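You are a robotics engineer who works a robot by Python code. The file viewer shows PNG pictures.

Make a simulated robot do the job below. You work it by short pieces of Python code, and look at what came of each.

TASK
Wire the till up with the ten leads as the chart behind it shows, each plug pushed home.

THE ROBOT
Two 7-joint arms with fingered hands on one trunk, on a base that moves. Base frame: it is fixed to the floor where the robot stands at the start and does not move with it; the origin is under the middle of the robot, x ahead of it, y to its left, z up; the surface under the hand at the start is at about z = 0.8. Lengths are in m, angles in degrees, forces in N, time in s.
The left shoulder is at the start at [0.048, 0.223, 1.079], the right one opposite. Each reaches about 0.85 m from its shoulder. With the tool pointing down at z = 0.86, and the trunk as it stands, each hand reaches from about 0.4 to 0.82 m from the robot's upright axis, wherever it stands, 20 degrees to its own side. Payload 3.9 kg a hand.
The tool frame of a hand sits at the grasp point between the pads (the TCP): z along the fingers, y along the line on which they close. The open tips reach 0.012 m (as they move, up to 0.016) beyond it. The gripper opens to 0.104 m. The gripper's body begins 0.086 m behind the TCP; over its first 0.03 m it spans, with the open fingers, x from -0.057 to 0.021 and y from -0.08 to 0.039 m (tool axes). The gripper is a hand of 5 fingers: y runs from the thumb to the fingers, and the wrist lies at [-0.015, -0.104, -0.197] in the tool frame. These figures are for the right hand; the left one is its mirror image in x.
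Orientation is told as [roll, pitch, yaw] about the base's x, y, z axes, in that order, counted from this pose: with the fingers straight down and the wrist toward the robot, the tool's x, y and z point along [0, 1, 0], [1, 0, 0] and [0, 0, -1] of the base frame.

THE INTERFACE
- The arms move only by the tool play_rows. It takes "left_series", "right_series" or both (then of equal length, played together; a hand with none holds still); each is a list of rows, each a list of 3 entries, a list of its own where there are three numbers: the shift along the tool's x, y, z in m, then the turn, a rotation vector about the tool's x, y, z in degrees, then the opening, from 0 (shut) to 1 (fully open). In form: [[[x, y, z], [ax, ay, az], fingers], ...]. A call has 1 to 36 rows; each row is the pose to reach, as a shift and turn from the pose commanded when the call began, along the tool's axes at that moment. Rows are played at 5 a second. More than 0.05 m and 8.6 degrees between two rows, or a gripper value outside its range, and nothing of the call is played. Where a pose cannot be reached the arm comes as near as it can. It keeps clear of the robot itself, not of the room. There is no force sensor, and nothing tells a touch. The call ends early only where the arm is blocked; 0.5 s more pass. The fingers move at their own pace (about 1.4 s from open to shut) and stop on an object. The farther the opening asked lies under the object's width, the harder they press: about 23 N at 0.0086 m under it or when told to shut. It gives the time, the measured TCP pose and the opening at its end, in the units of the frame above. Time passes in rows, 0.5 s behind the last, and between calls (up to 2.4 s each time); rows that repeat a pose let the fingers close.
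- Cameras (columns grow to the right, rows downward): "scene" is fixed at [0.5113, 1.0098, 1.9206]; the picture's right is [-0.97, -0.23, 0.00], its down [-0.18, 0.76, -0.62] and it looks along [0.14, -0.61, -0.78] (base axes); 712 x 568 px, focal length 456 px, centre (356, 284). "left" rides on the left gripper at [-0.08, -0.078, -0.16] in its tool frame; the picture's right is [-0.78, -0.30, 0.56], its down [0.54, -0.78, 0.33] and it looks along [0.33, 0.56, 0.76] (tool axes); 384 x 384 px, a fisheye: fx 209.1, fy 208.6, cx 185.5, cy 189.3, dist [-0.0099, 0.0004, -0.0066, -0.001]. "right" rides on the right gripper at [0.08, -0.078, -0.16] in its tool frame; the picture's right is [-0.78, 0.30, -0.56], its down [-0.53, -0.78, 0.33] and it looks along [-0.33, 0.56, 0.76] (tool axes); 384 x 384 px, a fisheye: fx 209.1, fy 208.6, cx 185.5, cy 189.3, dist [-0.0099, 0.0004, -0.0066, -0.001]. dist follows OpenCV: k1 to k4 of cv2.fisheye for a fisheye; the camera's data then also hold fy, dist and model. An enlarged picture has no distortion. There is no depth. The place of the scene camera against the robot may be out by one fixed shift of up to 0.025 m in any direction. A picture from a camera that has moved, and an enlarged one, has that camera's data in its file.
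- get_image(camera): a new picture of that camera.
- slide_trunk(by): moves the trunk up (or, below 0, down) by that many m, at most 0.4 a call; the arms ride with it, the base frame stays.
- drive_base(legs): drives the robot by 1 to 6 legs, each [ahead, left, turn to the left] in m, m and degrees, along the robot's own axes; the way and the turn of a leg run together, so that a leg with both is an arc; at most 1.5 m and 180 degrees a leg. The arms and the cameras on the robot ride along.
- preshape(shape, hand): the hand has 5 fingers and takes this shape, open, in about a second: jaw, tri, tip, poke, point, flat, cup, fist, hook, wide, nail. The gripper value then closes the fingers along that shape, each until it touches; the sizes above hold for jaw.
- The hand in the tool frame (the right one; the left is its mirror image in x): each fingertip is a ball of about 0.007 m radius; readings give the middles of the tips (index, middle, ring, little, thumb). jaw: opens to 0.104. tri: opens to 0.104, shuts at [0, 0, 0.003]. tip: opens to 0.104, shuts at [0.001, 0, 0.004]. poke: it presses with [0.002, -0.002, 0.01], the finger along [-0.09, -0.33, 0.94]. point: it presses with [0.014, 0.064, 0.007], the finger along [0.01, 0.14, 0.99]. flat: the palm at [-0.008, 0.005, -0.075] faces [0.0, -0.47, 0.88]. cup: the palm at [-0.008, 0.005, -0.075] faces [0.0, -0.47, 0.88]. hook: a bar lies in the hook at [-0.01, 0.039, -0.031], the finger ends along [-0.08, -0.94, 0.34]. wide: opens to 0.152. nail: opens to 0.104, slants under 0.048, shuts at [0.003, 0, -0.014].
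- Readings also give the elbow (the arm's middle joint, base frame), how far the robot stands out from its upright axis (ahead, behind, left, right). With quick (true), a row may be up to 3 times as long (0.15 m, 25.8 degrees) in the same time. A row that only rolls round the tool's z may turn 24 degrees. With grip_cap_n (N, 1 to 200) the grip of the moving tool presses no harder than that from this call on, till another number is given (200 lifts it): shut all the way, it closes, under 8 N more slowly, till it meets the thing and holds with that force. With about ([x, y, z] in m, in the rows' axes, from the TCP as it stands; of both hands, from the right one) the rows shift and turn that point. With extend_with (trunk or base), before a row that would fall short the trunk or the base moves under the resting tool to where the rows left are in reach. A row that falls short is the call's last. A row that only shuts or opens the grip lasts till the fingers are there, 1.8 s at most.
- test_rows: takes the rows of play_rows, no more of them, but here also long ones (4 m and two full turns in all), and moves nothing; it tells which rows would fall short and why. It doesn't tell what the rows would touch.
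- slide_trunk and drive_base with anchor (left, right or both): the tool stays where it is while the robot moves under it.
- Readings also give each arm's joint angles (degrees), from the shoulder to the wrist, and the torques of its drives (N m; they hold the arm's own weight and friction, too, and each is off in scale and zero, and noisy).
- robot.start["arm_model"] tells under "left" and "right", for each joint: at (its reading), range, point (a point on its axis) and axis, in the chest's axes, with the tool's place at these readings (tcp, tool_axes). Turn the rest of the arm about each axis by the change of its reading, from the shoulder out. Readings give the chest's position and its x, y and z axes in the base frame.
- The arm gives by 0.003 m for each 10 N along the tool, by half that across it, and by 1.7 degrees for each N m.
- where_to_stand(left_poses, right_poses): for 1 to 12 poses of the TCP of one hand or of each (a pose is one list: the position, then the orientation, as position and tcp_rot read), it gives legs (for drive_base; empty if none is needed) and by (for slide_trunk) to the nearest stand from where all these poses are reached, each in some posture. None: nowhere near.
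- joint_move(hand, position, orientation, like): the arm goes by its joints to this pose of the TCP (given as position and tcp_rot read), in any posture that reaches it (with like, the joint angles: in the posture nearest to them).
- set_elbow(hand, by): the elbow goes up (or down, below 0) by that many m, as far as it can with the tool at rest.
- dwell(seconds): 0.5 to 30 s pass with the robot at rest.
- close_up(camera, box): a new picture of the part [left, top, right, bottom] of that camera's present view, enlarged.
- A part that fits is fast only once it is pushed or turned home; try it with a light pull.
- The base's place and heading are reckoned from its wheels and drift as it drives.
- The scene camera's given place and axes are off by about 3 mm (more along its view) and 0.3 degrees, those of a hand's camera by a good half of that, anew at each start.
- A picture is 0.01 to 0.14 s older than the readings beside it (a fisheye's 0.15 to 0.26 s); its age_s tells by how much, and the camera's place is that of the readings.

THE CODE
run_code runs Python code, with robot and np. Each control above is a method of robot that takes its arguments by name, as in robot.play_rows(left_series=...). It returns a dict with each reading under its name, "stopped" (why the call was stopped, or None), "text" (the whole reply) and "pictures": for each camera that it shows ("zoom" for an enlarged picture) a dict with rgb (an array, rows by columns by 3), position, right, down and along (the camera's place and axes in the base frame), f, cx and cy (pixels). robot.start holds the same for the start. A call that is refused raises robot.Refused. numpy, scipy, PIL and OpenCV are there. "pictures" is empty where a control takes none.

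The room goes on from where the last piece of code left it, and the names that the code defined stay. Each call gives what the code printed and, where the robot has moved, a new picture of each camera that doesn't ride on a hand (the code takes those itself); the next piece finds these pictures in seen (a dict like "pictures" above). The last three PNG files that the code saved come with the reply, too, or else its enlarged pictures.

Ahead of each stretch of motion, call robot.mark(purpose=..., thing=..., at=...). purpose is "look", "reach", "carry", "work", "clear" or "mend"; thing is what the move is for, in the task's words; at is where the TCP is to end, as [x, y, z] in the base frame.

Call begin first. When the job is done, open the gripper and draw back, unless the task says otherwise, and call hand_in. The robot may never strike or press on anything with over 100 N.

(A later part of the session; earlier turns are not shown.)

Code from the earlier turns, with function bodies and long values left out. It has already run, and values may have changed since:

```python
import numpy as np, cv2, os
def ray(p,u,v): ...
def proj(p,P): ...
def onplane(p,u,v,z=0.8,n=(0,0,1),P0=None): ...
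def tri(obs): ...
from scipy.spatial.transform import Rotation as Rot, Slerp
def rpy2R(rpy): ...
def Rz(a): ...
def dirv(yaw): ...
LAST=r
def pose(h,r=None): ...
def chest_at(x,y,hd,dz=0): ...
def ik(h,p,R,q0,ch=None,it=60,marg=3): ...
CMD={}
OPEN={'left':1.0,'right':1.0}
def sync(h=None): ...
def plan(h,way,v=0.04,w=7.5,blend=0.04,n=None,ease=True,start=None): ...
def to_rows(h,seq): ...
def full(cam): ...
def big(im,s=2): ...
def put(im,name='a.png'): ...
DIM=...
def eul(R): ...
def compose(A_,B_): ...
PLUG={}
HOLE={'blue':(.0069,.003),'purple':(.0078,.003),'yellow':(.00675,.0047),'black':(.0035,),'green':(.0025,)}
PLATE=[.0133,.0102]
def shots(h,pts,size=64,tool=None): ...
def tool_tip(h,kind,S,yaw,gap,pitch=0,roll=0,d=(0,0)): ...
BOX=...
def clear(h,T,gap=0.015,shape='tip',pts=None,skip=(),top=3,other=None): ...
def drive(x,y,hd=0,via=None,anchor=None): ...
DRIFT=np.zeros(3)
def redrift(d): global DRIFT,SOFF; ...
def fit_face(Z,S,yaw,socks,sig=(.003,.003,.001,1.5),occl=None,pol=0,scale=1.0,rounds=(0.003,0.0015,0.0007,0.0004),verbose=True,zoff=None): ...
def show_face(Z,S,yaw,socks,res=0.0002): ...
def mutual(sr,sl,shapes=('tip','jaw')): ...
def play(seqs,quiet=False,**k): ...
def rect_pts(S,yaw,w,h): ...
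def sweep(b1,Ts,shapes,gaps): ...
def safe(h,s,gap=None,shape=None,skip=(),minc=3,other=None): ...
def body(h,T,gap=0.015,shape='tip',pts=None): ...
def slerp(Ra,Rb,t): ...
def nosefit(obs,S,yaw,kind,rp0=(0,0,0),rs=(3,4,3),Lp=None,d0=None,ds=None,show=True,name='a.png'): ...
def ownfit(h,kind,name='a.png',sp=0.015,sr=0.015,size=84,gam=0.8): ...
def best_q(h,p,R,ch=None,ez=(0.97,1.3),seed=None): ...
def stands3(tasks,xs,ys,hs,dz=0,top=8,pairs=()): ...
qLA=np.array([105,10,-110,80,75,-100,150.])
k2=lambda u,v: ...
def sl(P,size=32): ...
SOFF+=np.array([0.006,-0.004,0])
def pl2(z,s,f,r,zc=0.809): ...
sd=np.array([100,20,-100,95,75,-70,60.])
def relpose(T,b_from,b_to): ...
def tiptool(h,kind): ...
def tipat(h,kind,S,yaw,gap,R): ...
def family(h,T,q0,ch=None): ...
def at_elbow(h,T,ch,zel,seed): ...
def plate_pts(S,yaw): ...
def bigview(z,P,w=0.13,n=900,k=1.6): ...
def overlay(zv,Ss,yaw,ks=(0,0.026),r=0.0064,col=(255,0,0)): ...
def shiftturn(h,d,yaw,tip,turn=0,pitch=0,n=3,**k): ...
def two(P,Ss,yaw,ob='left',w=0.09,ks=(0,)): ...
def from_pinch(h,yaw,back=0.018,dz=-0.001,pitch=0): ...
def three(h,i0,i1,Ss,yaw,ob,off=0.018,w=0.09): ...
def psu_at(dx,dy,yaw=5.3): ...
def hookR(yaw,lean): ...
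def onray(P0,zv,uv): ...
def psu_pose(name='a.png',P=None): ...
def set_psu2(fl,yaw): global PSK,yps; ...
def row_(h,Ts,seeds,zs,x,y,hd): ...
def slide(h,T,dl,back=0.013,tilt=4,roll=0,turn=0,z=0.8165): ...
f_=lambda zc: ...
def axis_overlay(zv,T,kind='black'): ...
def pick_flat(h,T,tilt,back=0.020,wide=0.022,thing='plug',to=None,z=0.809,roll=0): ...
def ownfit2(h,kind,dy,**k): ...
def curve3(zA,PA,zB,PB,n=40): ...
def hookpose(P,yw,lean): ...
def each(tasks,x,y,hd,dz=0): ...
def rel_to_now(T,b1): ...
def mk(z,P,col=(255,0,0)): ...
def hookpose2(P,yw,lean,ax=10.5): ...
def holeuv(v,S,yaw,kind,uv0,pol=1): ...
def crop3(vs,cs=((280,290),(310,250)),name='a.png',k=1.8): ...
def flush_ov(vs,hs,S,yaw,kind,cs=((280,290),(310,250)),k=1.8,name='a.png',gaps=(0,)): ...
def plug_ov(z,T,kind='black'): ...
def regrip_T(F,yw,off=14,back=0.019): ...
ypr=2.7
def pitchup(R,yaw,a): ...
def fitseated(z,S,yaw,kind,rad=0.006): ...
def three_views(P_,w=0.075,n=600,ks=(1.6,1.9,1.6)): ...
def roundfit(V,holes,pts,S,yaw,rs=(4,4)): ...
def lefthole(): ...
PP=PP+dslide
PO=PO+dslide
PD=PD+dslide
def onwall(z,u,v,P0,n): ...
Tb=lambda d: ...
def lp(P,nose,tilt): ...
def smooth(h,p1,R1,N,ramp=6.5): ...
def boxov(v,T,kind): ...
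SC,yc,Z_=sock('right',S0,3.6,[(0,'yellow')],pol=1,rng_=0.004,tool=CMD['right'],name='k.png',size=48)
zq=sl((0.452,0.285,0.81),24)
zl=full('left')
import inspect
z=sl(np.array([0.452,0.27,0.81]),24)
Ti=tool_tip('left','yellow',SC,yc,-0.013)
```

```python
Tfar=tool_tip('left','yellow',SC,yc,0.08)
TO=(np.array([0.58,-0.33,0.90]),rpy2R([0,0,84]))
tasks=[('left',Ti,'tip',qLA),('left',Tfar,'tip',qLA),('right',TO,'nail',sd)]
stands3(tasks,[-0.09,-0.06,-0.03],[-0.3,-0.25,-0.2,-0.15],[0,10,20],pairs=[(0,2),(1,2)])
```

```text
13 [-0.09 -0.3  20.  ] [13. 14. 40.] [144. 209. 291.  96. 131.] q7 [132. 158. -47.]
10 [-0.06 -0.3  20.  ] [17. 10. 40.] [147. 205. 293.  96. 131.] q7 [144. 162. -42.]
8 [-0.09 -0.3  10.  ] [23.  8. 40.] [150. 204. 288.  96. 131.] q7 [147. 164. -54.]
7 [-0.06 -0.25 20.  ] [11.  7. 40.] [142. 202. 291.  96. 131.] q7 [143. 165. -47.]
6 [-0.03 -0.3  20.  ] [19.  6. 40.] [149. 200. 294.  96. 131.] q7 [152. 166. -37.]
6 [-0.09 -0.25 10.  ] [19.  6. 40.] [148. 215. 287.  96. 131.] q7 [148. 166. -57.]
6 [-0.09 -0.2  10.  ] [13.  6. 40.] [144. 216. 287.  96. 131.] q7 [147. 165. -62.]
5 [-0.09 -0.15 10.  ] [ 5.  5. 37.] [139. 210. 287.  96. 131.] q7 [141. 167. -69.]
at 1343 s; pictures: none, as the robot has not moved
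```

```python
z=full('scene'); zz=robot.close_up(camera='scene',box=[560,170,712,400])['pictures']['zoom']; put(zz['rgb'],'a.png')
for uv in [(668,283),(712,222),(712,375),(680,275)]:
    print(uv,[np.round(onplane(z,*uv,h_)+SOFF,2) for h_ in (0.0,0.3,0.6,0.9)])
b0=np.array(LAST['robot x, y, heading']); b1=np.array([-0.07,-0.25,15]); q=np.array(LAST['left_joint angles'])
for s_ in np.linspace(0,1,7):
    b=b0+(b1-b0)*s_; ch=chest_at(*b); q,e,pts=ik('left',*CMD['left'],q,ch); bq=best_q('left',*CMD['left'],ch,ez=(1.0,1.35),seed=q)
    print(np.round(b,2),np.round(q),round(e,4),np.round(pts[3],2),None if bq is None else (round(bq[0]),np.round(bq[1])))
sweep(b1,{'right':CMD['right']},{'right':'nail'},{'right':0.0})
each(tasks,*b1)
```

```text
(668, 283) [array([-0.79, -0.86,  0.  ]), array([-0.59, -0.57,  0.3 ]), array([-0.39, -0.27,  0.6 ]), array([-0.19,  0.02,  0.9 ])]
(712, 222) [array([-1.14, -1.43, -0.  ]), array([-0.88, -1.04,  0.3 ]), array([-0.63, -0.66,  0.6 ]), array([-0.37, -0.28,  0.9 ])]
(712, 375) [array([-0.89, -0.32,  0.  ]), array([-0.67, -0.11,  0.3 ]), array([-0.45,  0.1 ,  0.6 ]), array([-0.24,  0.31,  0.9 ])]
(680, 275) [array([-0.87, -0.94,  0.  ]), array([-0.65, -0.63,  0.3 ]), array([-0.44, -0.32,  0.6 ]), array([-0.22, -0.02,  0.9 ])]
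[  0.04   0.32 -12.2 ] [ 141.    5. -101.   97.   85.  -66.  128.] 0.0 [0.37 0.48 1.29] (29, array([129.,   6., -89.,  97.,  75., -79., 126.]))
[ 0.02  0.23 -7.67] [ 142.   17. -102.  108.   84.  -63.  123.] 0.0001 [0.34 0.48 1.28] (36, array([133.,  18., -93., 108.,  79., -72., 122.]))
[ 0.    0.13 -3.13] [ 141.   29. -102.  114.   85.  -60.  113.] 0.0001 [0.29 0.48 1.26] (30, array([132.,  30., -93., 114.,  80., -68., 111.]))
[-0.02  0.04  1.4 ] [ 138.   40. -103.  114.   88.  -56.   97.] 0.0 [0.23 0.46 1.24] (30, array([ 138.,   40., -103.,  114.,   88.,  -56.,   97.]))
[-0.03 -0.06  5.93] [ 135.   48. -103.  108.   96.  -54.   77.] 0.0 [0.16 0.41 1.21] (36, array([131.,  48., -97., 108.,  93., -57.,  77.]))
[-0.05 -0.15 10.47] [ 130.   51. -101.   97.  105.  -54.   55.] 0.0 [0.1  0.34 1.18] (40, array([ 130.,   51., -101.,   97.,  105.,  -54.,   55.]))
[-0.07 -0.25 15.  ] [124.  48. -97.  80. 115. -58.  33.] 0.0 [0.07 0.25 1.17] (40, array([124.,  48., -97.,  80., 115., -58.,  33.]))
sweep right (146.1, 'printer', 'index')
(np.float64(-0.07), np.float64(-0.25), np.float64(15.0)) [(15, 55, 147), (6, 85, 164), (40, 67, -50)]
at 1343 s; pictures: a.png
```

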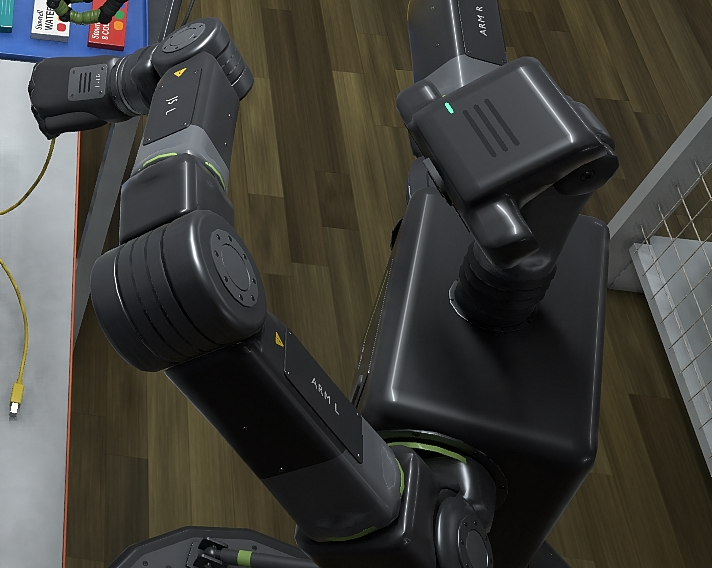

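```python
robot.mark(purpose='carry',thing='yellow lead plug for the cash box OPENER',at=[0.47,0.075,1.09])
r=drive(-0.07,-0.25,15,anchor='left'); print(r['text'])
z=full('scene'); put(big(z['rgb'],2),'a.png')
```

```text
base [-0.0716, -0.2492, 16.0] None
t: 1355.1
left_position: [0.4651, 0.0826, 1.0888]
left_tcp_rot: [-31.8, -0.2, 6.9]
left_finger_gap: 0.0106
left_shape: tip
left_fingertips: [[-0.0012, 0.0108, 0.004], [0.0089, -0.002, -0.0588], [0.025, -0.0047, -0.0658], [0.0369, -0.0054, -0.0703], [-0.0017, -0.0133, 0.0039]]
left_joint angles: [123.2, 47.4, -96.0, 80.0, 113.4, -58.4, 34.1]
left_joint torques: [14.31, -3.37, 7.09, -2.28, 0.13, 0.83, -0.09]
left_elbow: [0.062, 0.254, 1.1642]
right_position: [0.5194, -0.4615, 1.0265]
right_tcp_rot: [0.2, -0.1, 27.4]
right_finger_gap: 0.0
right_shape: nail
right_fingertips: [[0.0048, 0.0027, -0.0143], [-0.0088, -0.0031, -0.0591], [-0.0249, -0.0039, -0.066], [-0.0372, -0.0056, -0.0718], [0.0017, -0.0052, -0.0147]]
right_joint angles: [145.0, 70.5, -118.4, 101.8, 96.2, -67.5, 18.8]
right_joint torques: [10.22, -8.03, 7.85, -1.46, -0.3, 0.73, -0.09]
right_elbow: [0.2136, -0.7168, 1.1517]
trunk travel left (down, up): [-0.19, 0.201]
robot x, y, heading: [-0.0716, -0.2492, 16.0]
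stands out: [0.658, 0.418, 0.519, 0.598]
chest position: [-0.0582, -0.247, 1.0732]
chest axes: [[0.9523, 0.2678, -0.1462], [-0.2706, 0.9627, 0.0005], [0.1409, 0.0391, 0.9892]]
at 1355 s; pictures: scene, a.png
```

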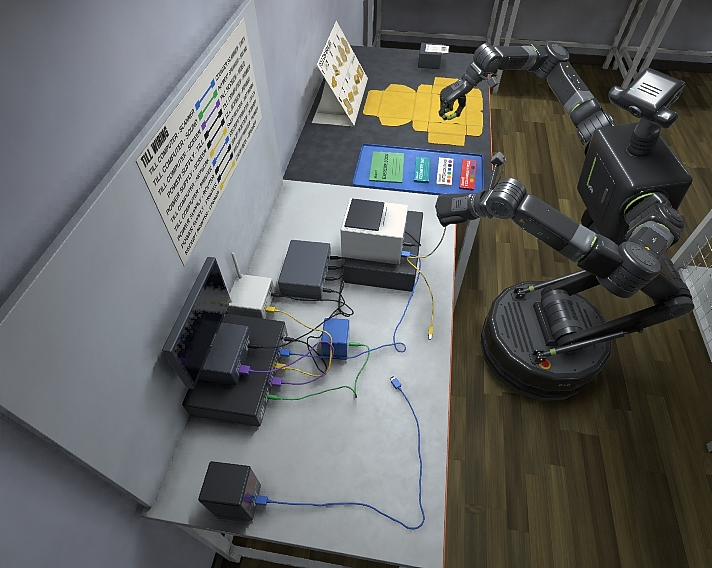

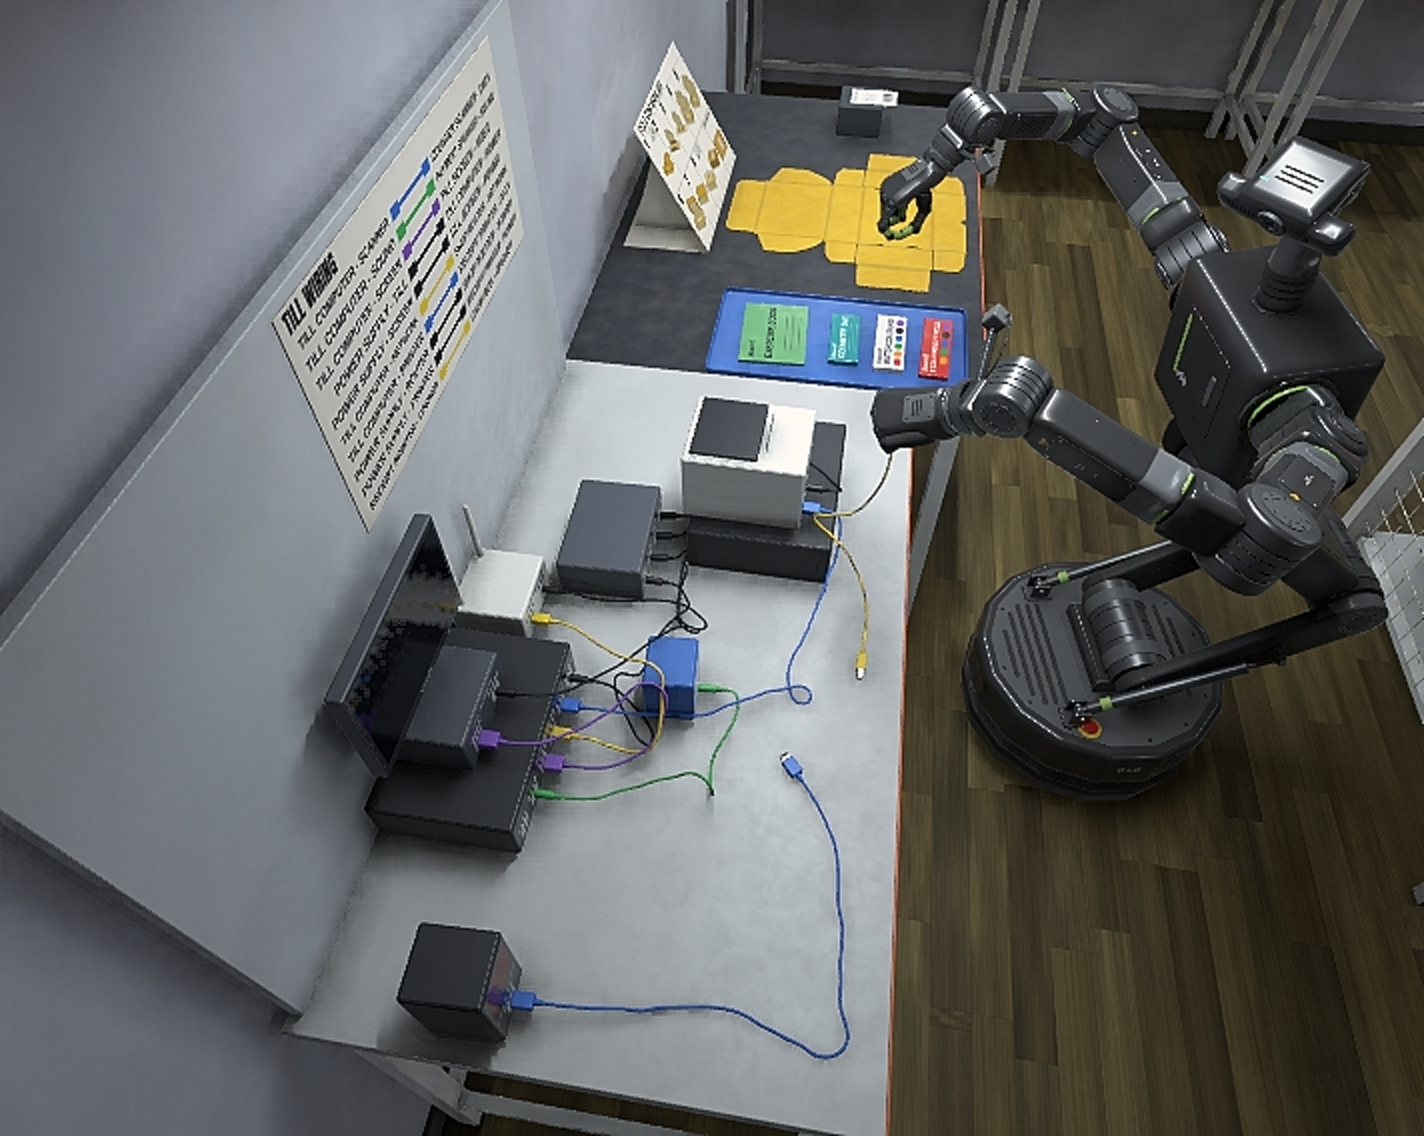

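```python
sync('left')
SC1=np.array([0.5373,-0.0658,0.826]); yc1=5.4
zl=full('left'); zr=full('right'); put(np.hstack([big(zl['rgb'],2),big(zr['rgb'],2)]),'a.png')
print(proj(zl,SC1),proj(zr,SC1))
Z=shots('left',[SC1],size=72)+shots('right',[SC1],size=64)
ims=[]
for z_ in Z:
    im=(255*(z_['rgb']/255.)**0.6).astype(np.uint8).copy(); uv=proj(z_,SC1); cv2.circle(im,(int(uv[0]),int(uv[1])),4,(255,0,0),1); ims.append(im)
put(np.hstack(ims),'b.png')
```

```text
[252.2123 232.3296] [41.0704 85.3683]
at 1355 s; pictures: a.png, b.png
```

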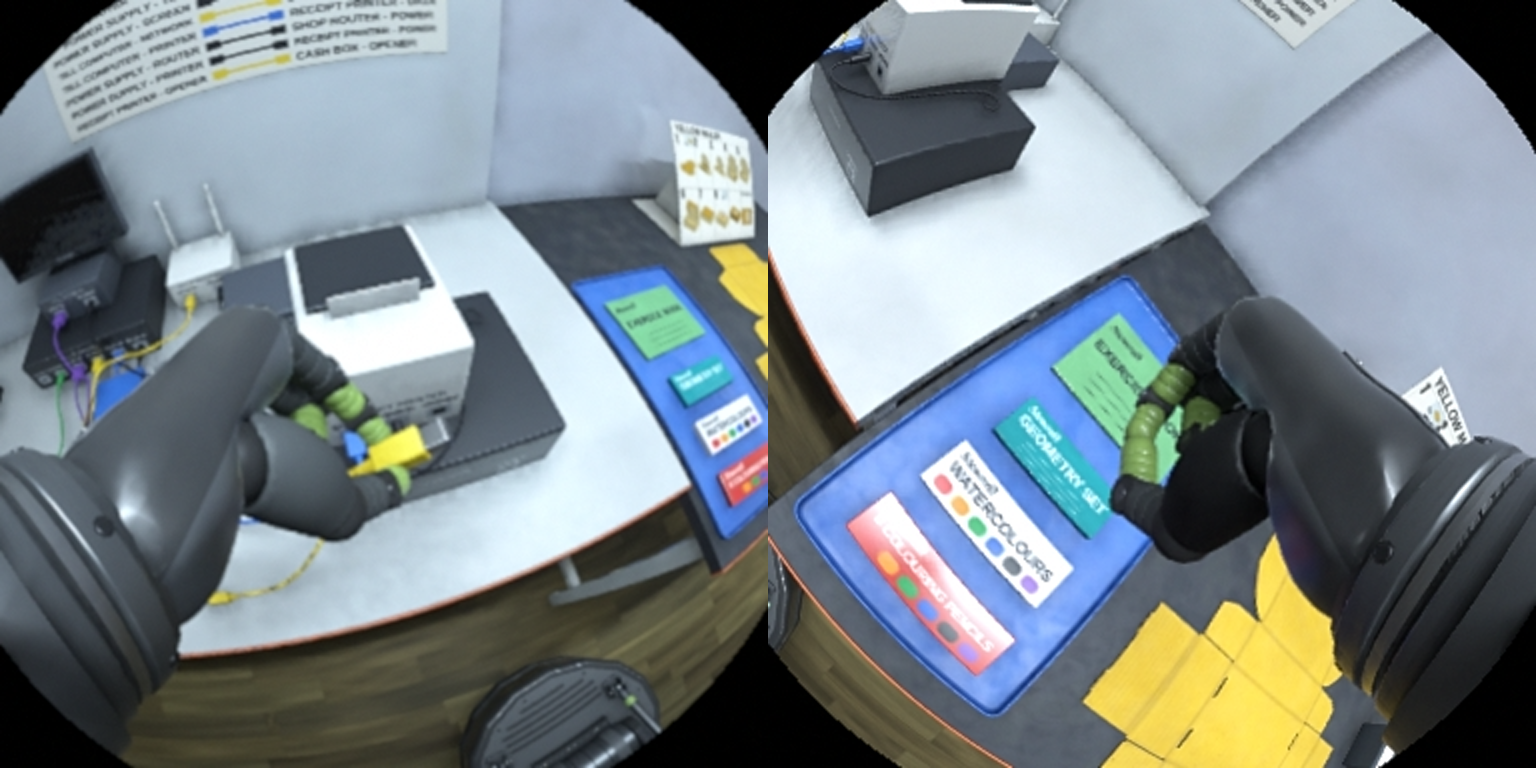

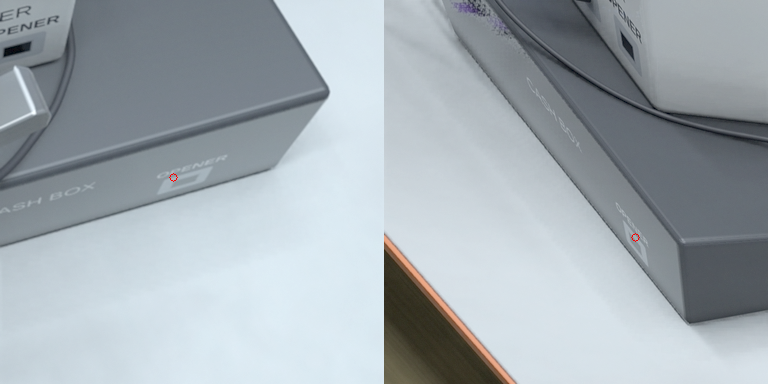

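```python
Z=shots('left',[SC1+[0,-0.006,0]],size=36)+shots('right',[SC1+[0,-0.006,0]],size=36)
print(onplane(Z[0],192,192,0.826))
ims=[]
for z_ in Z:
    im=(255*(z_['rgb']/255.)**0.6).astype(np.uint8).copy(); ims.append(big(im,2))
put(np.hstack(ims),'b.png')
```

```text
[ 0.5345 -0.074   0.826 ]
at 1355 s; pictures: b.png
```

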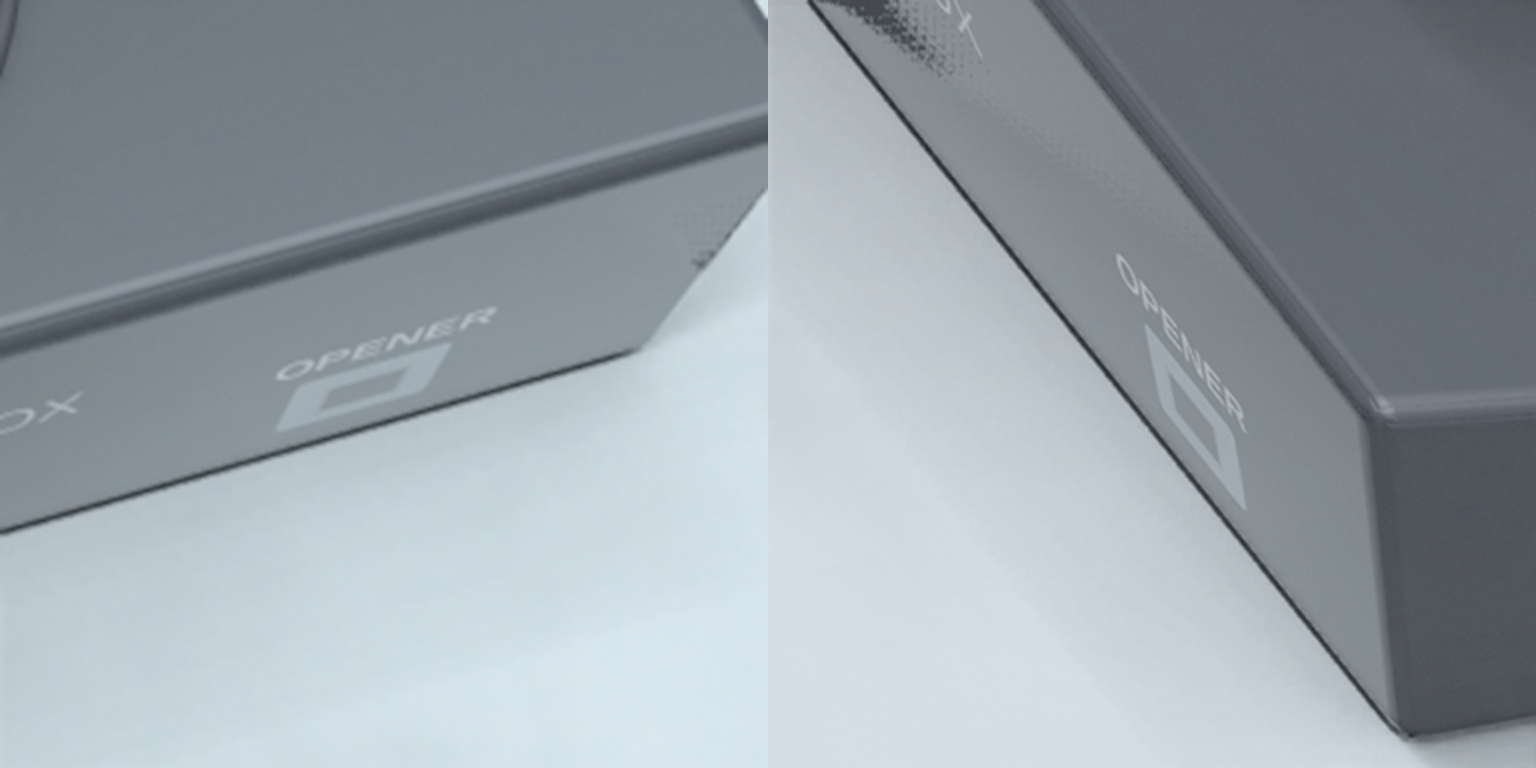

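```python
X,res=tri([(Z[0],181,194),(Z[1],214,209)]); print(X,res)
SCn,ycn=fit_face(Z,X,5.4,[(0,'yellow')],pol=1,sig=(.003,.003,.002,2.0)); put(show_face(Z,SCn,ycn,[(0,'yellow')]),'a.png')
# bottom edge for yaw
a=onplane(Z[0],0,266.5,0.8025); b=onplane(Z[0],315,176,0.8025); print(a,b,np.degrees(np.arctan2(*(a-b)[[1,0]]))-90)
a=onplane(Z[1],21,0,0.8025); b=onplane(Z[1],315,365,0.8025); print(a,b,np.degrees(np.arctan2(*(a-b)[[1,0]]))-90)
Ti=tool_tip('left','yellow',SCn,ycn,0.011)
bl=best_q('left',*Ti,None,ez=(1.0,1.35),seed=qLA); print(bl[0],np.round(bl[1])); BL=body('left',Ti,0.0115,'tip',bl[2])
out=[]
for x in (0.44,0.48,0.52,0.56):
  for y in (-0.38,-0.34,-0.30,-0.26):
    for zz_ in (0.86,0.9):
      for yw in (50,65,80):
        T=(np.array([x,y,zz_]),rpy2R([0,0,yw])); cpos=T[0]+T[1]@np.array([0.08,-0.078,-0.16]); P=SCn-dirv(ycn)*0.008
        d=P-cpos; L=np.linalg.norm(d); d/=L
        Bo=body('right',T,0.0,'nail')
        def los(S_):
            c_=S_[:,:3]-cpos; al=c_@d; m=(al>0.03)&(al<L-0.03); return (np.sqrt(np.maximum((c_**2).sum(1)-al**2,0))-S_[:,3])[m].min() if m.any() else 1
        ax=T[1]@np.array([-0.33,0.56,0.76]); ang=np.degrees(np.arccos(d@ax/np.linalg.norm(ax)))
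        cl=(np.linalg.norm(Bo[0][:,None,:3]-BL[0][None,:,:3],axis=2)-Bo[0][:,None,3]-BL[0][None,:,3]).min()
        if los(BL[0])>0.01 and los(Bo[0])>0.005 and cl>0.035 and ang<50: out.append((round(L,3),x,y,zz_,yw,np.round(Rz(-ycn)@d,2),round(ang),round(los(BL[0])*1000),round(cl*1000)))
out.sort(key=lambda o:o[0]/max(o[5][0],0.01)**0.5)
for o in out[:12]: print(o)
```

```text
[ 0.5351 -0.0707  0.8253] [np.float64(0.00023799181141271534), np.float64(0.00023799181141273475)]
face [ 0.5352 -0.0708  0.8251] yaw 4.3 moved mm [ 0.  -0.1 -0.2] n 477 rms 0.13
[ 0.5311 -0.0124  0.8025] [ 0.5394 -0.1245  0.8025] 4.219052783334462
[0.5263 0.0529 0.8025] [ 0.5411 -0.127   0.8025] 4.723883349933388
17.065078388704357 [ 109.   -6. -119.   65.   83.  -95.  154.]
(np.float64(0.333), 0.52, -0.26, 0.86, 80, array([ 0.35,  0.73, -0.58]), 19, 14, 52)
(np.float64(0.348), 0.52, -0.3, 0.86, 65, array([ 0.38,  0.74, -0.56]), 28, 13, 78)
(np.float64(0.307), 0.56, -0.26, 0.86, 65, array([ 0.29,  0.72, -0.64]), 28, 16, 46)
(np.float64(0.359), 0.52, -0.34, 0.86, 50, array([ 0.39,  0.74, -0.54]), 38, 13, 101)
(np.float64(0.377), 0.48, -0.3, 0.86, 80, array([ 0.43,  0.74, -0.52]), 22, 11, 59)
(np.float64(0.317), 0.56, -0.3, 0.86, 50, array([ 0.3 ,  0.73, -0.62]), 39, 16, 55)
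(np.float64(0.393), 0.48, -0.34, 0.86, 65, array([ 0.45,  0.75, -0.5 ]), 29, 11, 93)
(np.float64(0.404), 0.48, -0.38, 0.86, 50, array([ 0.45,  0.75, -0.48]), 39, 11, 130)
(np.float64(0.372), 0.52, -0.3, 0.9, 65, array([ 0.36,  0.69, -0.63]), 25, 12, 61)
(np.float64(0.379), 0.52, -0.34, 0.86, 65, array([ 0.36,  0.78, -0.51]), 32, 15, 107)
(np.float64(0.4), 0.48, -0.3, 0.9, 80, array([ 0.4 ,  0.7 , -0.59]), 17, 10, 39)
(np.float64(0.365), 0.52, -0.3, 0.86, 80, array([ 0.33,  0.78, -0.53]), 24, 16, 75)
at 1355 s; pictures: a.png
```

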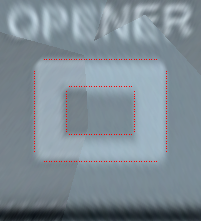

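```python
d_=SCn-SC; print(d_); redrift(d_[:2]); 
for v_ in (PO,PD,PP): v_[:2]+=d_[:2]
SC=SCn.copy(); yc=4.4
Tg=tool_tip('left','yellow',SC,yc,0.02); TO=(np.array([0.52,-0.30,0.87]),rpy2R([0,0,65]))
Rm=slerp(CMD['left'][1],Tg[1],0.5); Rn_=slerp(CMD['left'][1],Tg[1],0.92)
sL=plan('left',[((0.435,-0.02,1.04),Rm,0.0,0.05),((0.452,-0.074,0.875),Rn_,0.0,0.03),(Tg[0],Tg[1],0.0)],v=0.03,w=6.5)
sR=plan('right',[((0.52,-0.34,0.92),slerp(CMD['right'][1],TO[1],0.8),0.0),(TO[0],TO[1],0.0)],n=len(sL))
print(len(sL),len(sR),OPEN)
safe('left',sL,gap=0.0115); safe('right',sR); mutual(sR,sL,('nail','tip'))
print(robot.test_rows(left_series=to_rows('left',sL),right_series=to_rows('right',sR))['text'])
```

```text
[-0.0041  0.0048 -0.0009]
drift now [-0.0201  0.0077  0.    ]
17 17 {'left': np.float64(0.0), 'right': np.float64(0.0)}
left 17 rows; clear (18.7, 'table', 'index', 16) q [ 113.   -7. -124.   68.   90.  -91.  156.] OK
right 17 rows; clear (76.7, 'table', 'index', 16) q [ 117.   52. -117.   96.  109.  -41.  -14.] OK
mutual (77.5, 'other wrist', 'palm')
every row is in reach
left fingertips at the last pose, as now bent (base frame): [[0.484, -0.065, 0.826], [0.462, -0.081, 0.885], [0.444, -0.086, 0.888], [0.432, -0.088, 0.89], [0.486, -0.089, 0.826]]
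right fingertips at the last pose, as now bent (base frame): [[0.517, -0.296, 0.885], [0.525, -0.306, 0.93], [0.54, -0.314, 0.937], [0.55, -0.321, 0.942], [0.515, -0.305, 0.886]]
at 1355 s; pictures: scene
```

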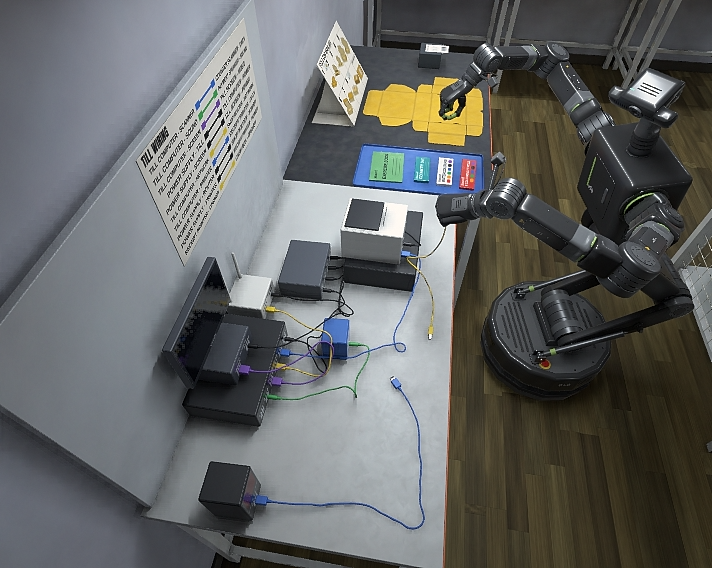

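```python
robot.mark(purpose='carry',thing='yellow lead plug for the cash box OPENER',at=[float(x) for x in Tg[0]])
play({'left':sL,'right':sR},quiet=True)
print(LAST['left_position'],LAST['left_tcp_rot'],LAST['left_joint angles'],LAST['left_finger_gap'],LAST['stopped'])
T=ownfit('left','yellow',name='b.png')
vs3,zs3=three_views(SC-dirv(yc)*0.015,w=0.09); put(np.hstack([v['rgb'] for v in vs3[1:]]),'a.png')
z=sl(np.array([0.48,0.1,0.83]),130); put(z['rgb'],'c.png')
```

```text
[0.4833, -0.0773, 0.8303] [-13.3, -0.8, 96.5] [106.5, -3.8, -112.7, 68.4, 78.0, -99.5, 155.4] 0.0099 None
yellow front [ 0.5025 -0.0736  0.825 ] rpy [-0.1 -0.   4.1] (284, 0.26) pinch in plug frame [-19.2   0.4   1.1]
at 1359 s; pictures: scene, b.png, a.png, c.png
```

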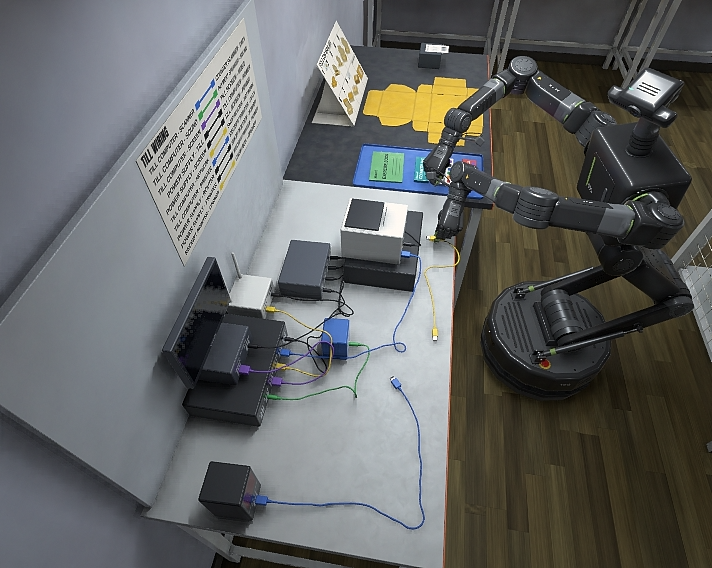

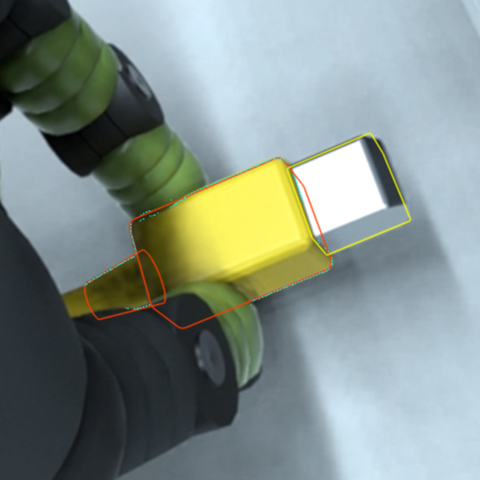

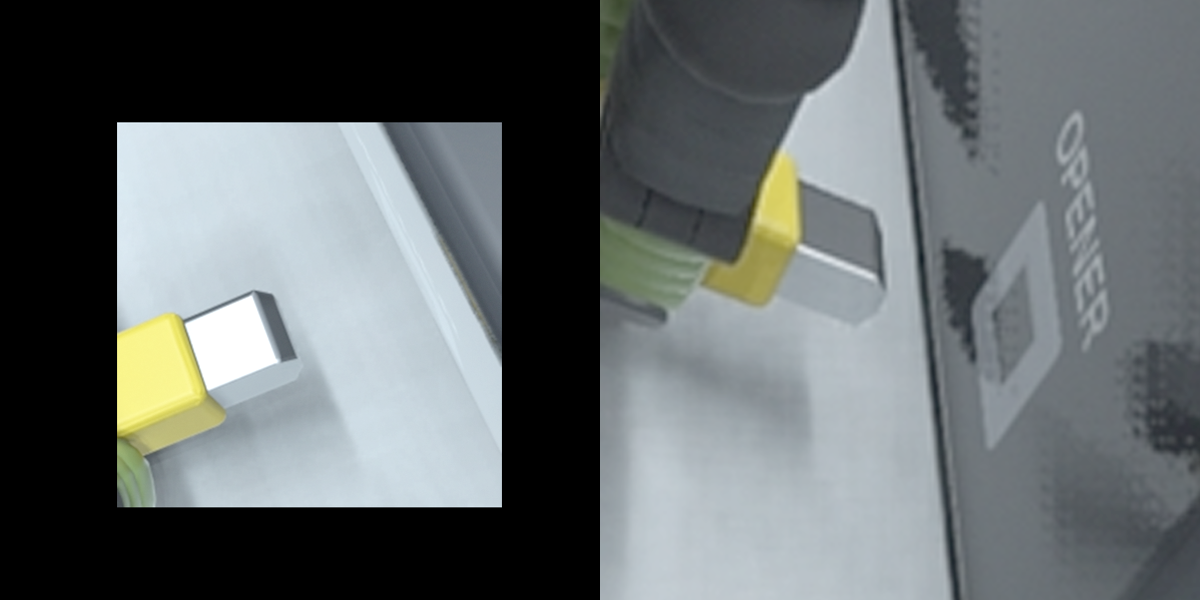

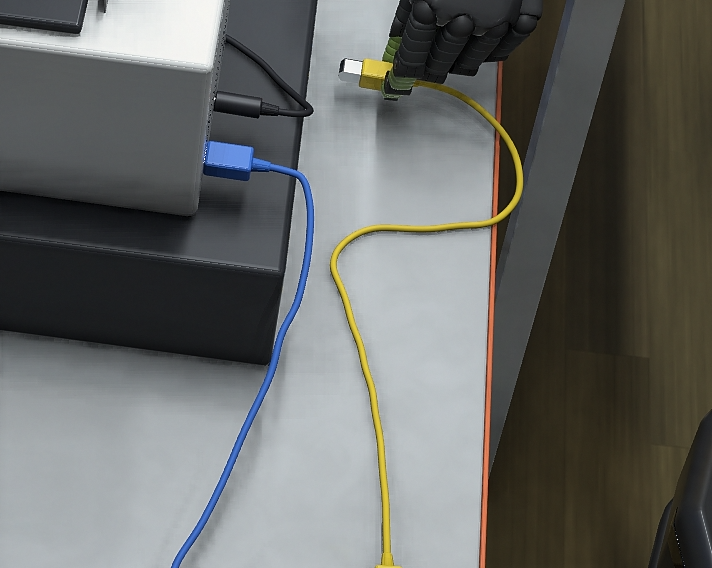

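```python
P_=SC-dirv(yc)*0.015
zr=shots('right',[P_],size=48,tool=pose('right'))[0]; zl=shots('left',[P_],size=72,tool=CMD['left'])[0]
Sr,yr=fit_face([zr],SC,yc,[(0,'yellow')],pol=1,sig=(.003,.003,.0002,1.0))
vr=bigview(zr,P_,0.07,800,1.6); vl=bigview(zl,P_,0.07,800,1.4)
T=compose(CMD['left'],PLUG['left']); D=DIM['yellow']
ims=[]
for v,S_ in ((vl,SC),(vr,Sr)):
    im=v['rgb'].copy(); P=lambda X:np.round(proj(v,X)*8).astype(np.int32)
    for e in (0,0.011):
        cv2.polylines(im,[P(np.array([T[0]+T[1]@np.array([e,a*D['wn'],b*D['hn']]) for a,b in [(1,1),(-1,1),(-1,-1),(1,-1)]]))],True,(255,0,0),1,cv2.LINE_AA,3)
    for wh in (PLATE,HOLE['yellow']): cv2.polylines(im,[P(rect_pts(S_,yc,*wh))],True,(0,255,0),1,cv2.LINE_AA,3)
    ims.append(im)
put(np.hstack(ims),'a.png'); print(Rz(-yc)@(T[0]-SC)*1000,Rz(-yc)@(T[0]-Sr)*1000, pose('left')[0]-CMD['left'][0])
```

```text
face [ 0.5375 -0.0667  0.8252] yaw 4.6 moved mm [2.3 4.1 0. ] n 235 rms 0.11
[-32.7362  -0.286   -0.0776] [-35.3507  -4.1936  -0.1262] [ 0.001  -0.0032  0.0011]
at 1359 s; pictures: a.png
```

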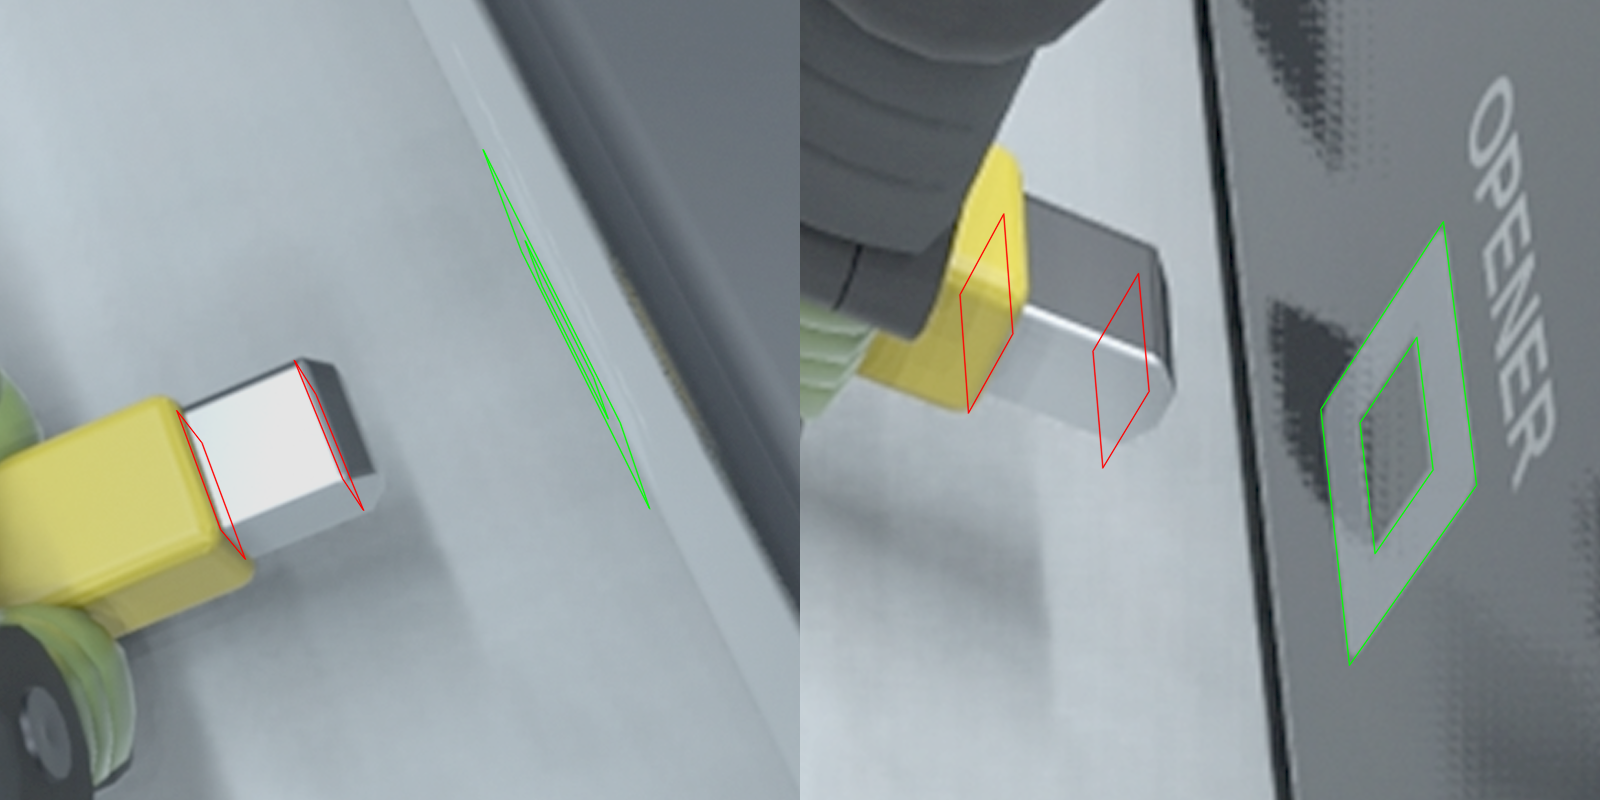

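```python
def avgshot(h,P,size,n=4,tool=None):
    Zs=[shots(h,[P],size=size,tool=tool)[0] for _ in range(n)]
    z=dict(Zs[0]); ok=[q for q in Zs if np.allclose(q['along'],z['along']) and abs(q['cx']-z['cx'])<1e-6]; z['rgb']=np.mean([q['rgb'].astype(float) for q in ok],0); return z
zl2=avgshot('left',SC+[0,0,0.008],60,6,tool=pose('left'))
g_=zl2['rgb'].mean(2); uv=proj(zl2,SC).astype(int); m_=np.median(g_[uv[1]-4:uv[1]+4,uv[0]-4:uv[0]+4]); print(m_,uv)
im=np.clip((g_-m_)*8+110,0,255).astype(np.uint8); im=big(np.dstack([im]*3),3)
im2=im.copy()
for wh in (PLATE,HOLE['yellow']): cv2.polylines(im2,[np.round((proj(zl2,rect_pts(SC,yc,*wh))*3+1)*8).astype(np.int32)],True,(0,255,0),1,cv2.LINE_AA,3)
put(np.hstack([im[:,200:1000],im2[:,200:1000]]),'a.png')
for nm,uv in [('O top-left',(1478-800,95)),('O left',(1488-800,75)),('R bottom',(1515-800,490)),('R top',(1553-800,435))]:
    d=ray(vr,*uv); c_=np.array(vr['position']); n_=dirv(yr); X=c_+d*((Sr-c_)@n_)/(d@n_); print(nm,np.round(Rz(-yr)@(X-Sr)*1000,1))
```

```text
151.16666666666666 [188 200]
O top-left [ 0.  19.4 17. ]
O left [-0.  19.8 18.7]
R bottom [  0.  -18.1  15. ]
R top [  0.  -18.   20.5]
at 1359 s; pictures: a.png
```

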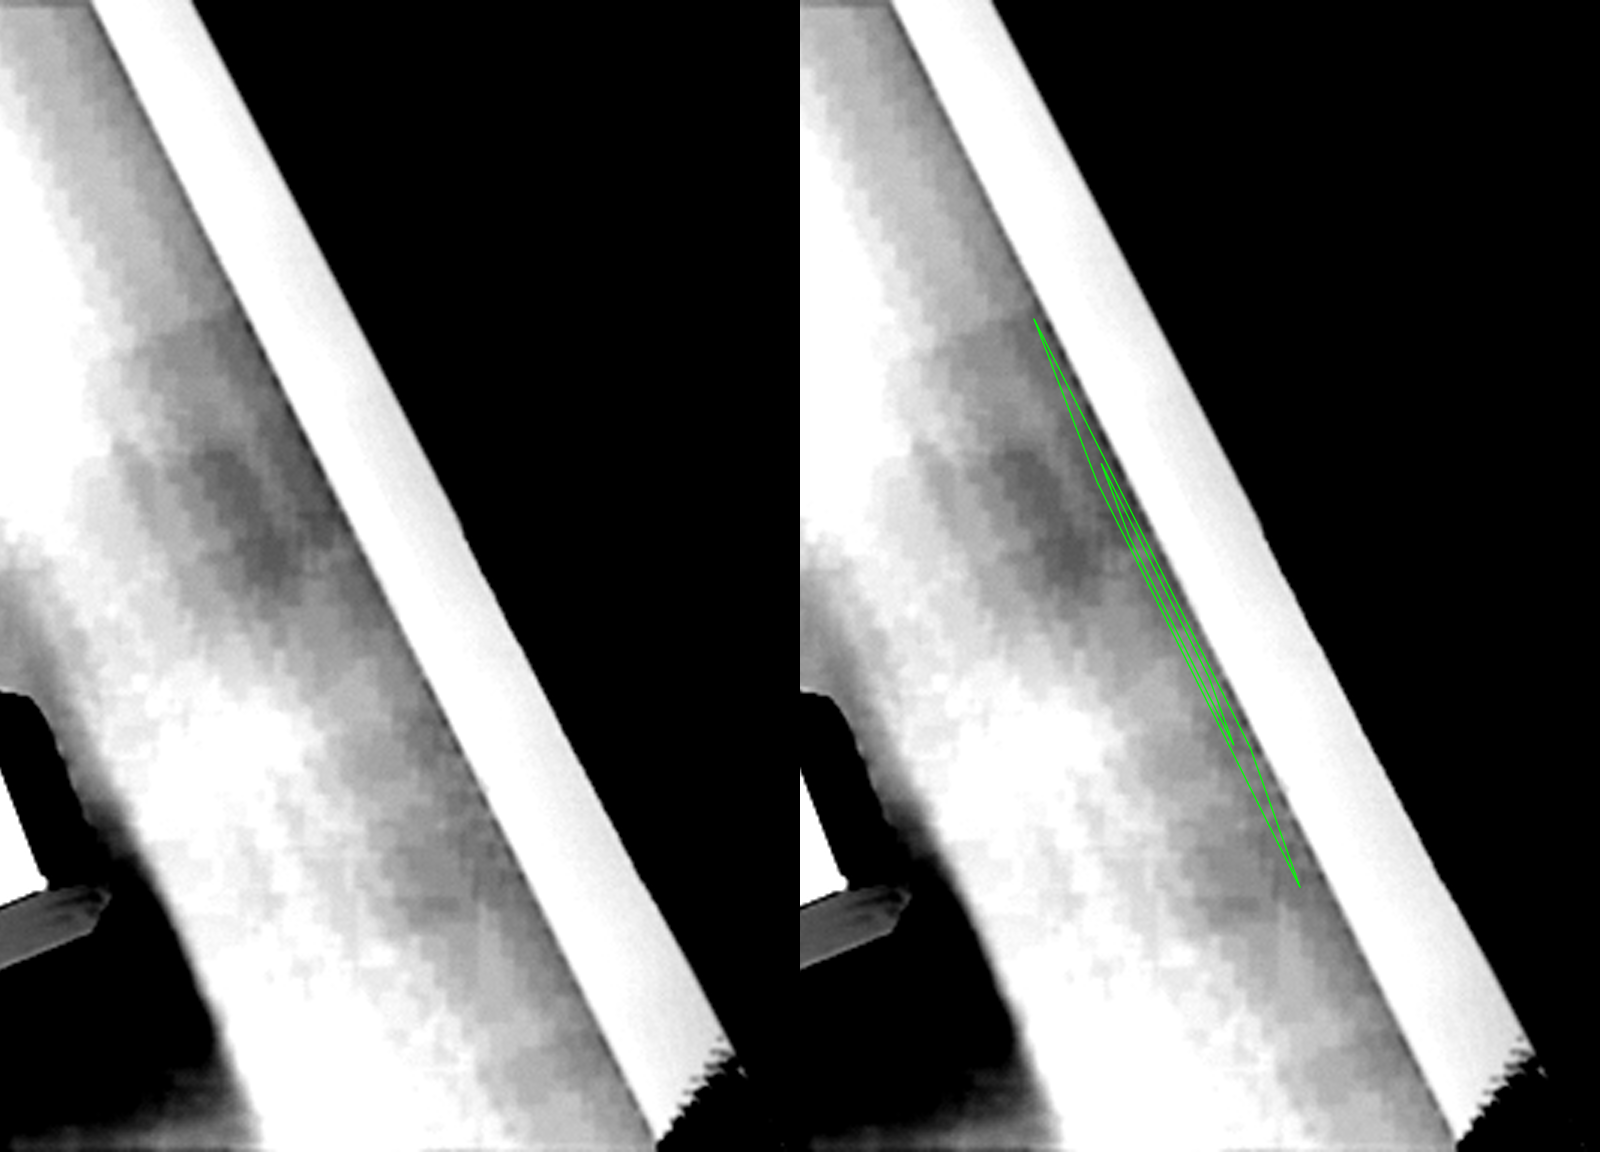

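```python
p_=(np.array([400+200,560])-1)/3; m_=np.median(g_[int(p_[1])-4:int(p_[1])+4,int(p_[0])-2:int(p_[0])+2]); print(m_)
im=np.clip((g_-m_)*14+110,0,255).astype(np.uint8); im=big(np.dstack([im]*3),3)
im2=im.copy()
for wh in (PLATE,HOLE['yellow']): cv2.polylines(im2,[np.round((proj(zl2,rect_pts(SC+dirv(yc)*0.002,yc,*wh))*3+1)*8).astype(np.int32)],True,(0,255,0),1,cv2.LINE_AA,3)
for l_,u_ in [(19.8,18),(-18.1,15),(-18,20.5)]:
    uv=proj(zl2,SC+Rz(yc)@np.array([0.002,l_/1000,u_/1000]))*3+1; cv2.circle(im2,(int(uv[0]),int(uv[1])),4,(255,0,0),1)
put(np.hstack([im[:,200:1000],im2[:,200:1000]]),'a.png')
```

```text
176.75
at 1359 s; pictures: a.png
```

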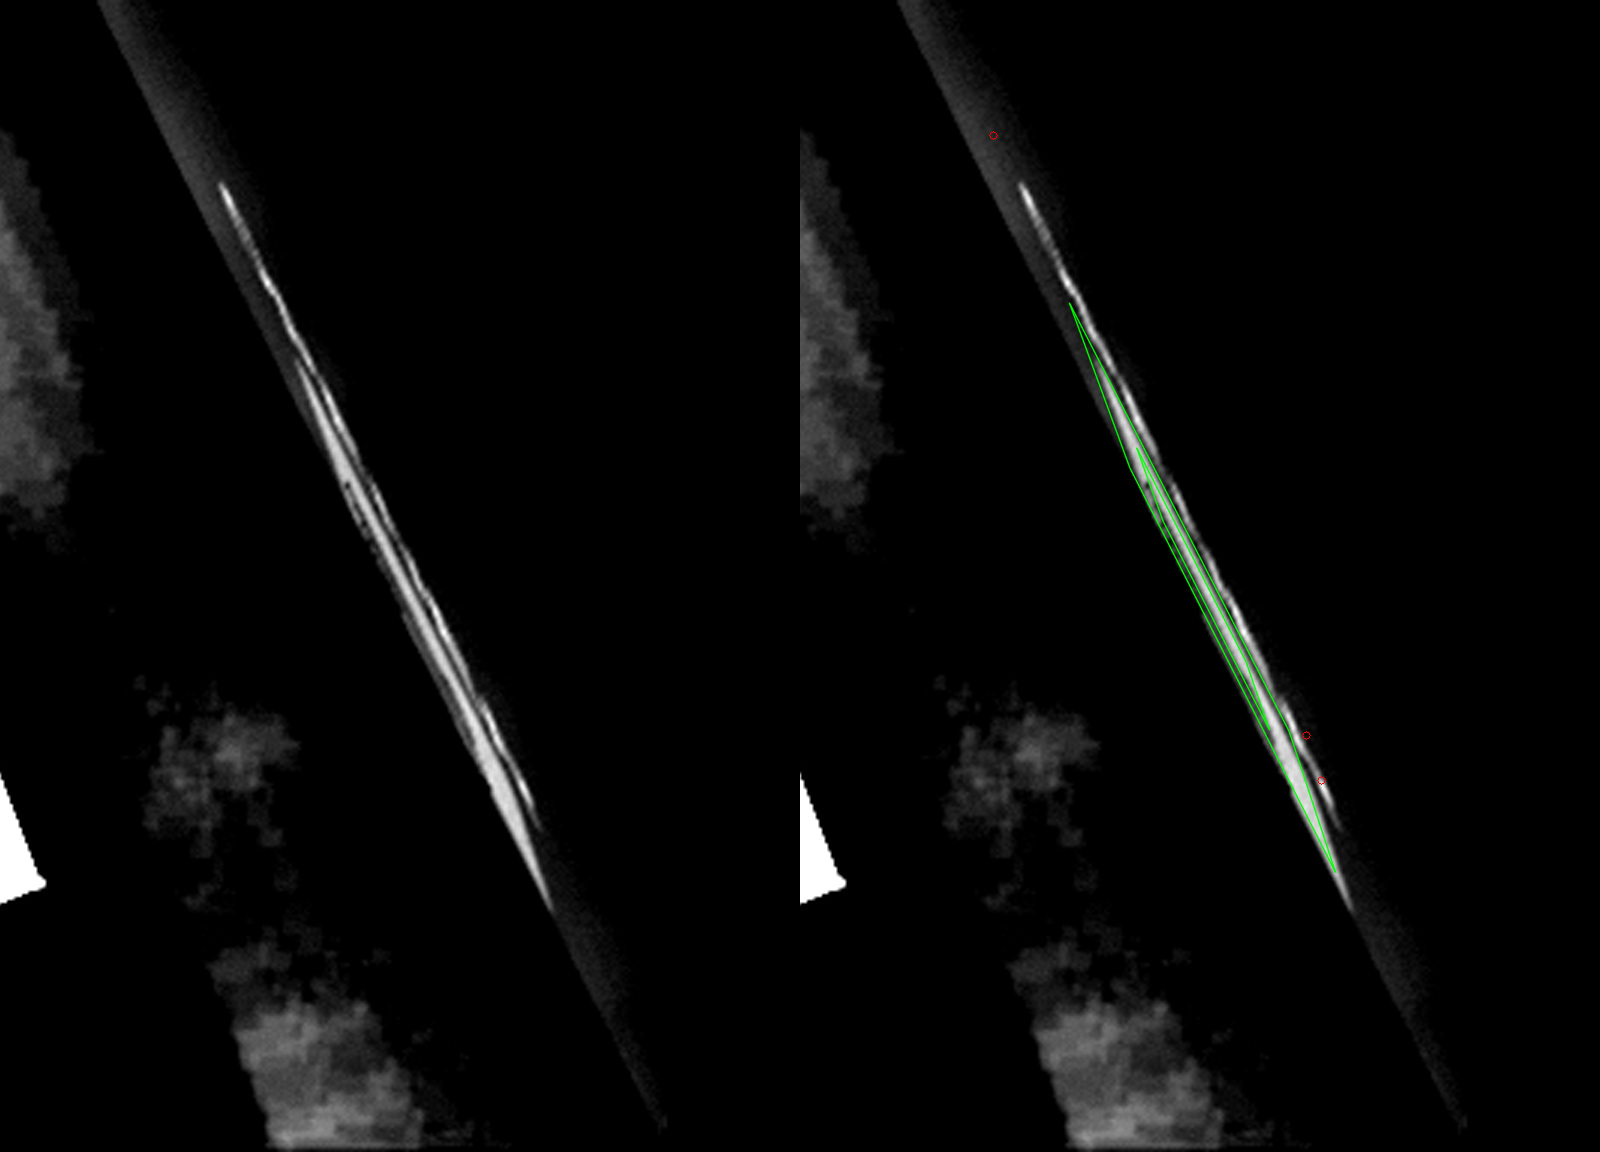

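```python
def conv(za,uv,zb):
    x=(uv[0]-za['cx'])/za['f']; y=(uv[1]-za['cy'])/za['f']; d=x*np.array(za['right'])+y*np.array(za['down'])+np.array(za['along'])
    return d
uvh=proj(zl2,SC+dirv(yc)*0.002)+np.array([23.5,47])/3
dw=conv(zl2,uvh,None); dw=CMD['left'][1]@pose('left')[1].T@dw; hl=proj(vl,np.array(vl['position'])+dw*0.2); print(hl,proj(vl,SC))
obs=[(vl,hl,[((0,1,1),(183,414)),((0,-1,1),(221,528)),((1,1,1),(298,363)),((1,-1,1),(346,478)),((1,-1,-1),(365,511)),((0,-1,-1),(246,560))]),
     (vr,proj(vr,Sr),[((1,1,1),(357,248)),((1,-1,1),(360,358)),((0,1,1),(226,192)),((0,-1,1),(229,306)),((1,-1,-1),(322,438))])]
x=nosefit(obs,SC,yc,'yellow')
```

```text
[579.5167 323.1364] [566.1709 329.3429]
prism front (in,left,up) mm [-22.7  -1.1   0.5] rpy [-0.4 -0.7 -1.2] +- [0.1 0.1 0.1 0.8 0.7 0.5] dims [10.8  5.6  3.9] rms px 2.2
at 1359 s; pictures: a.png
```

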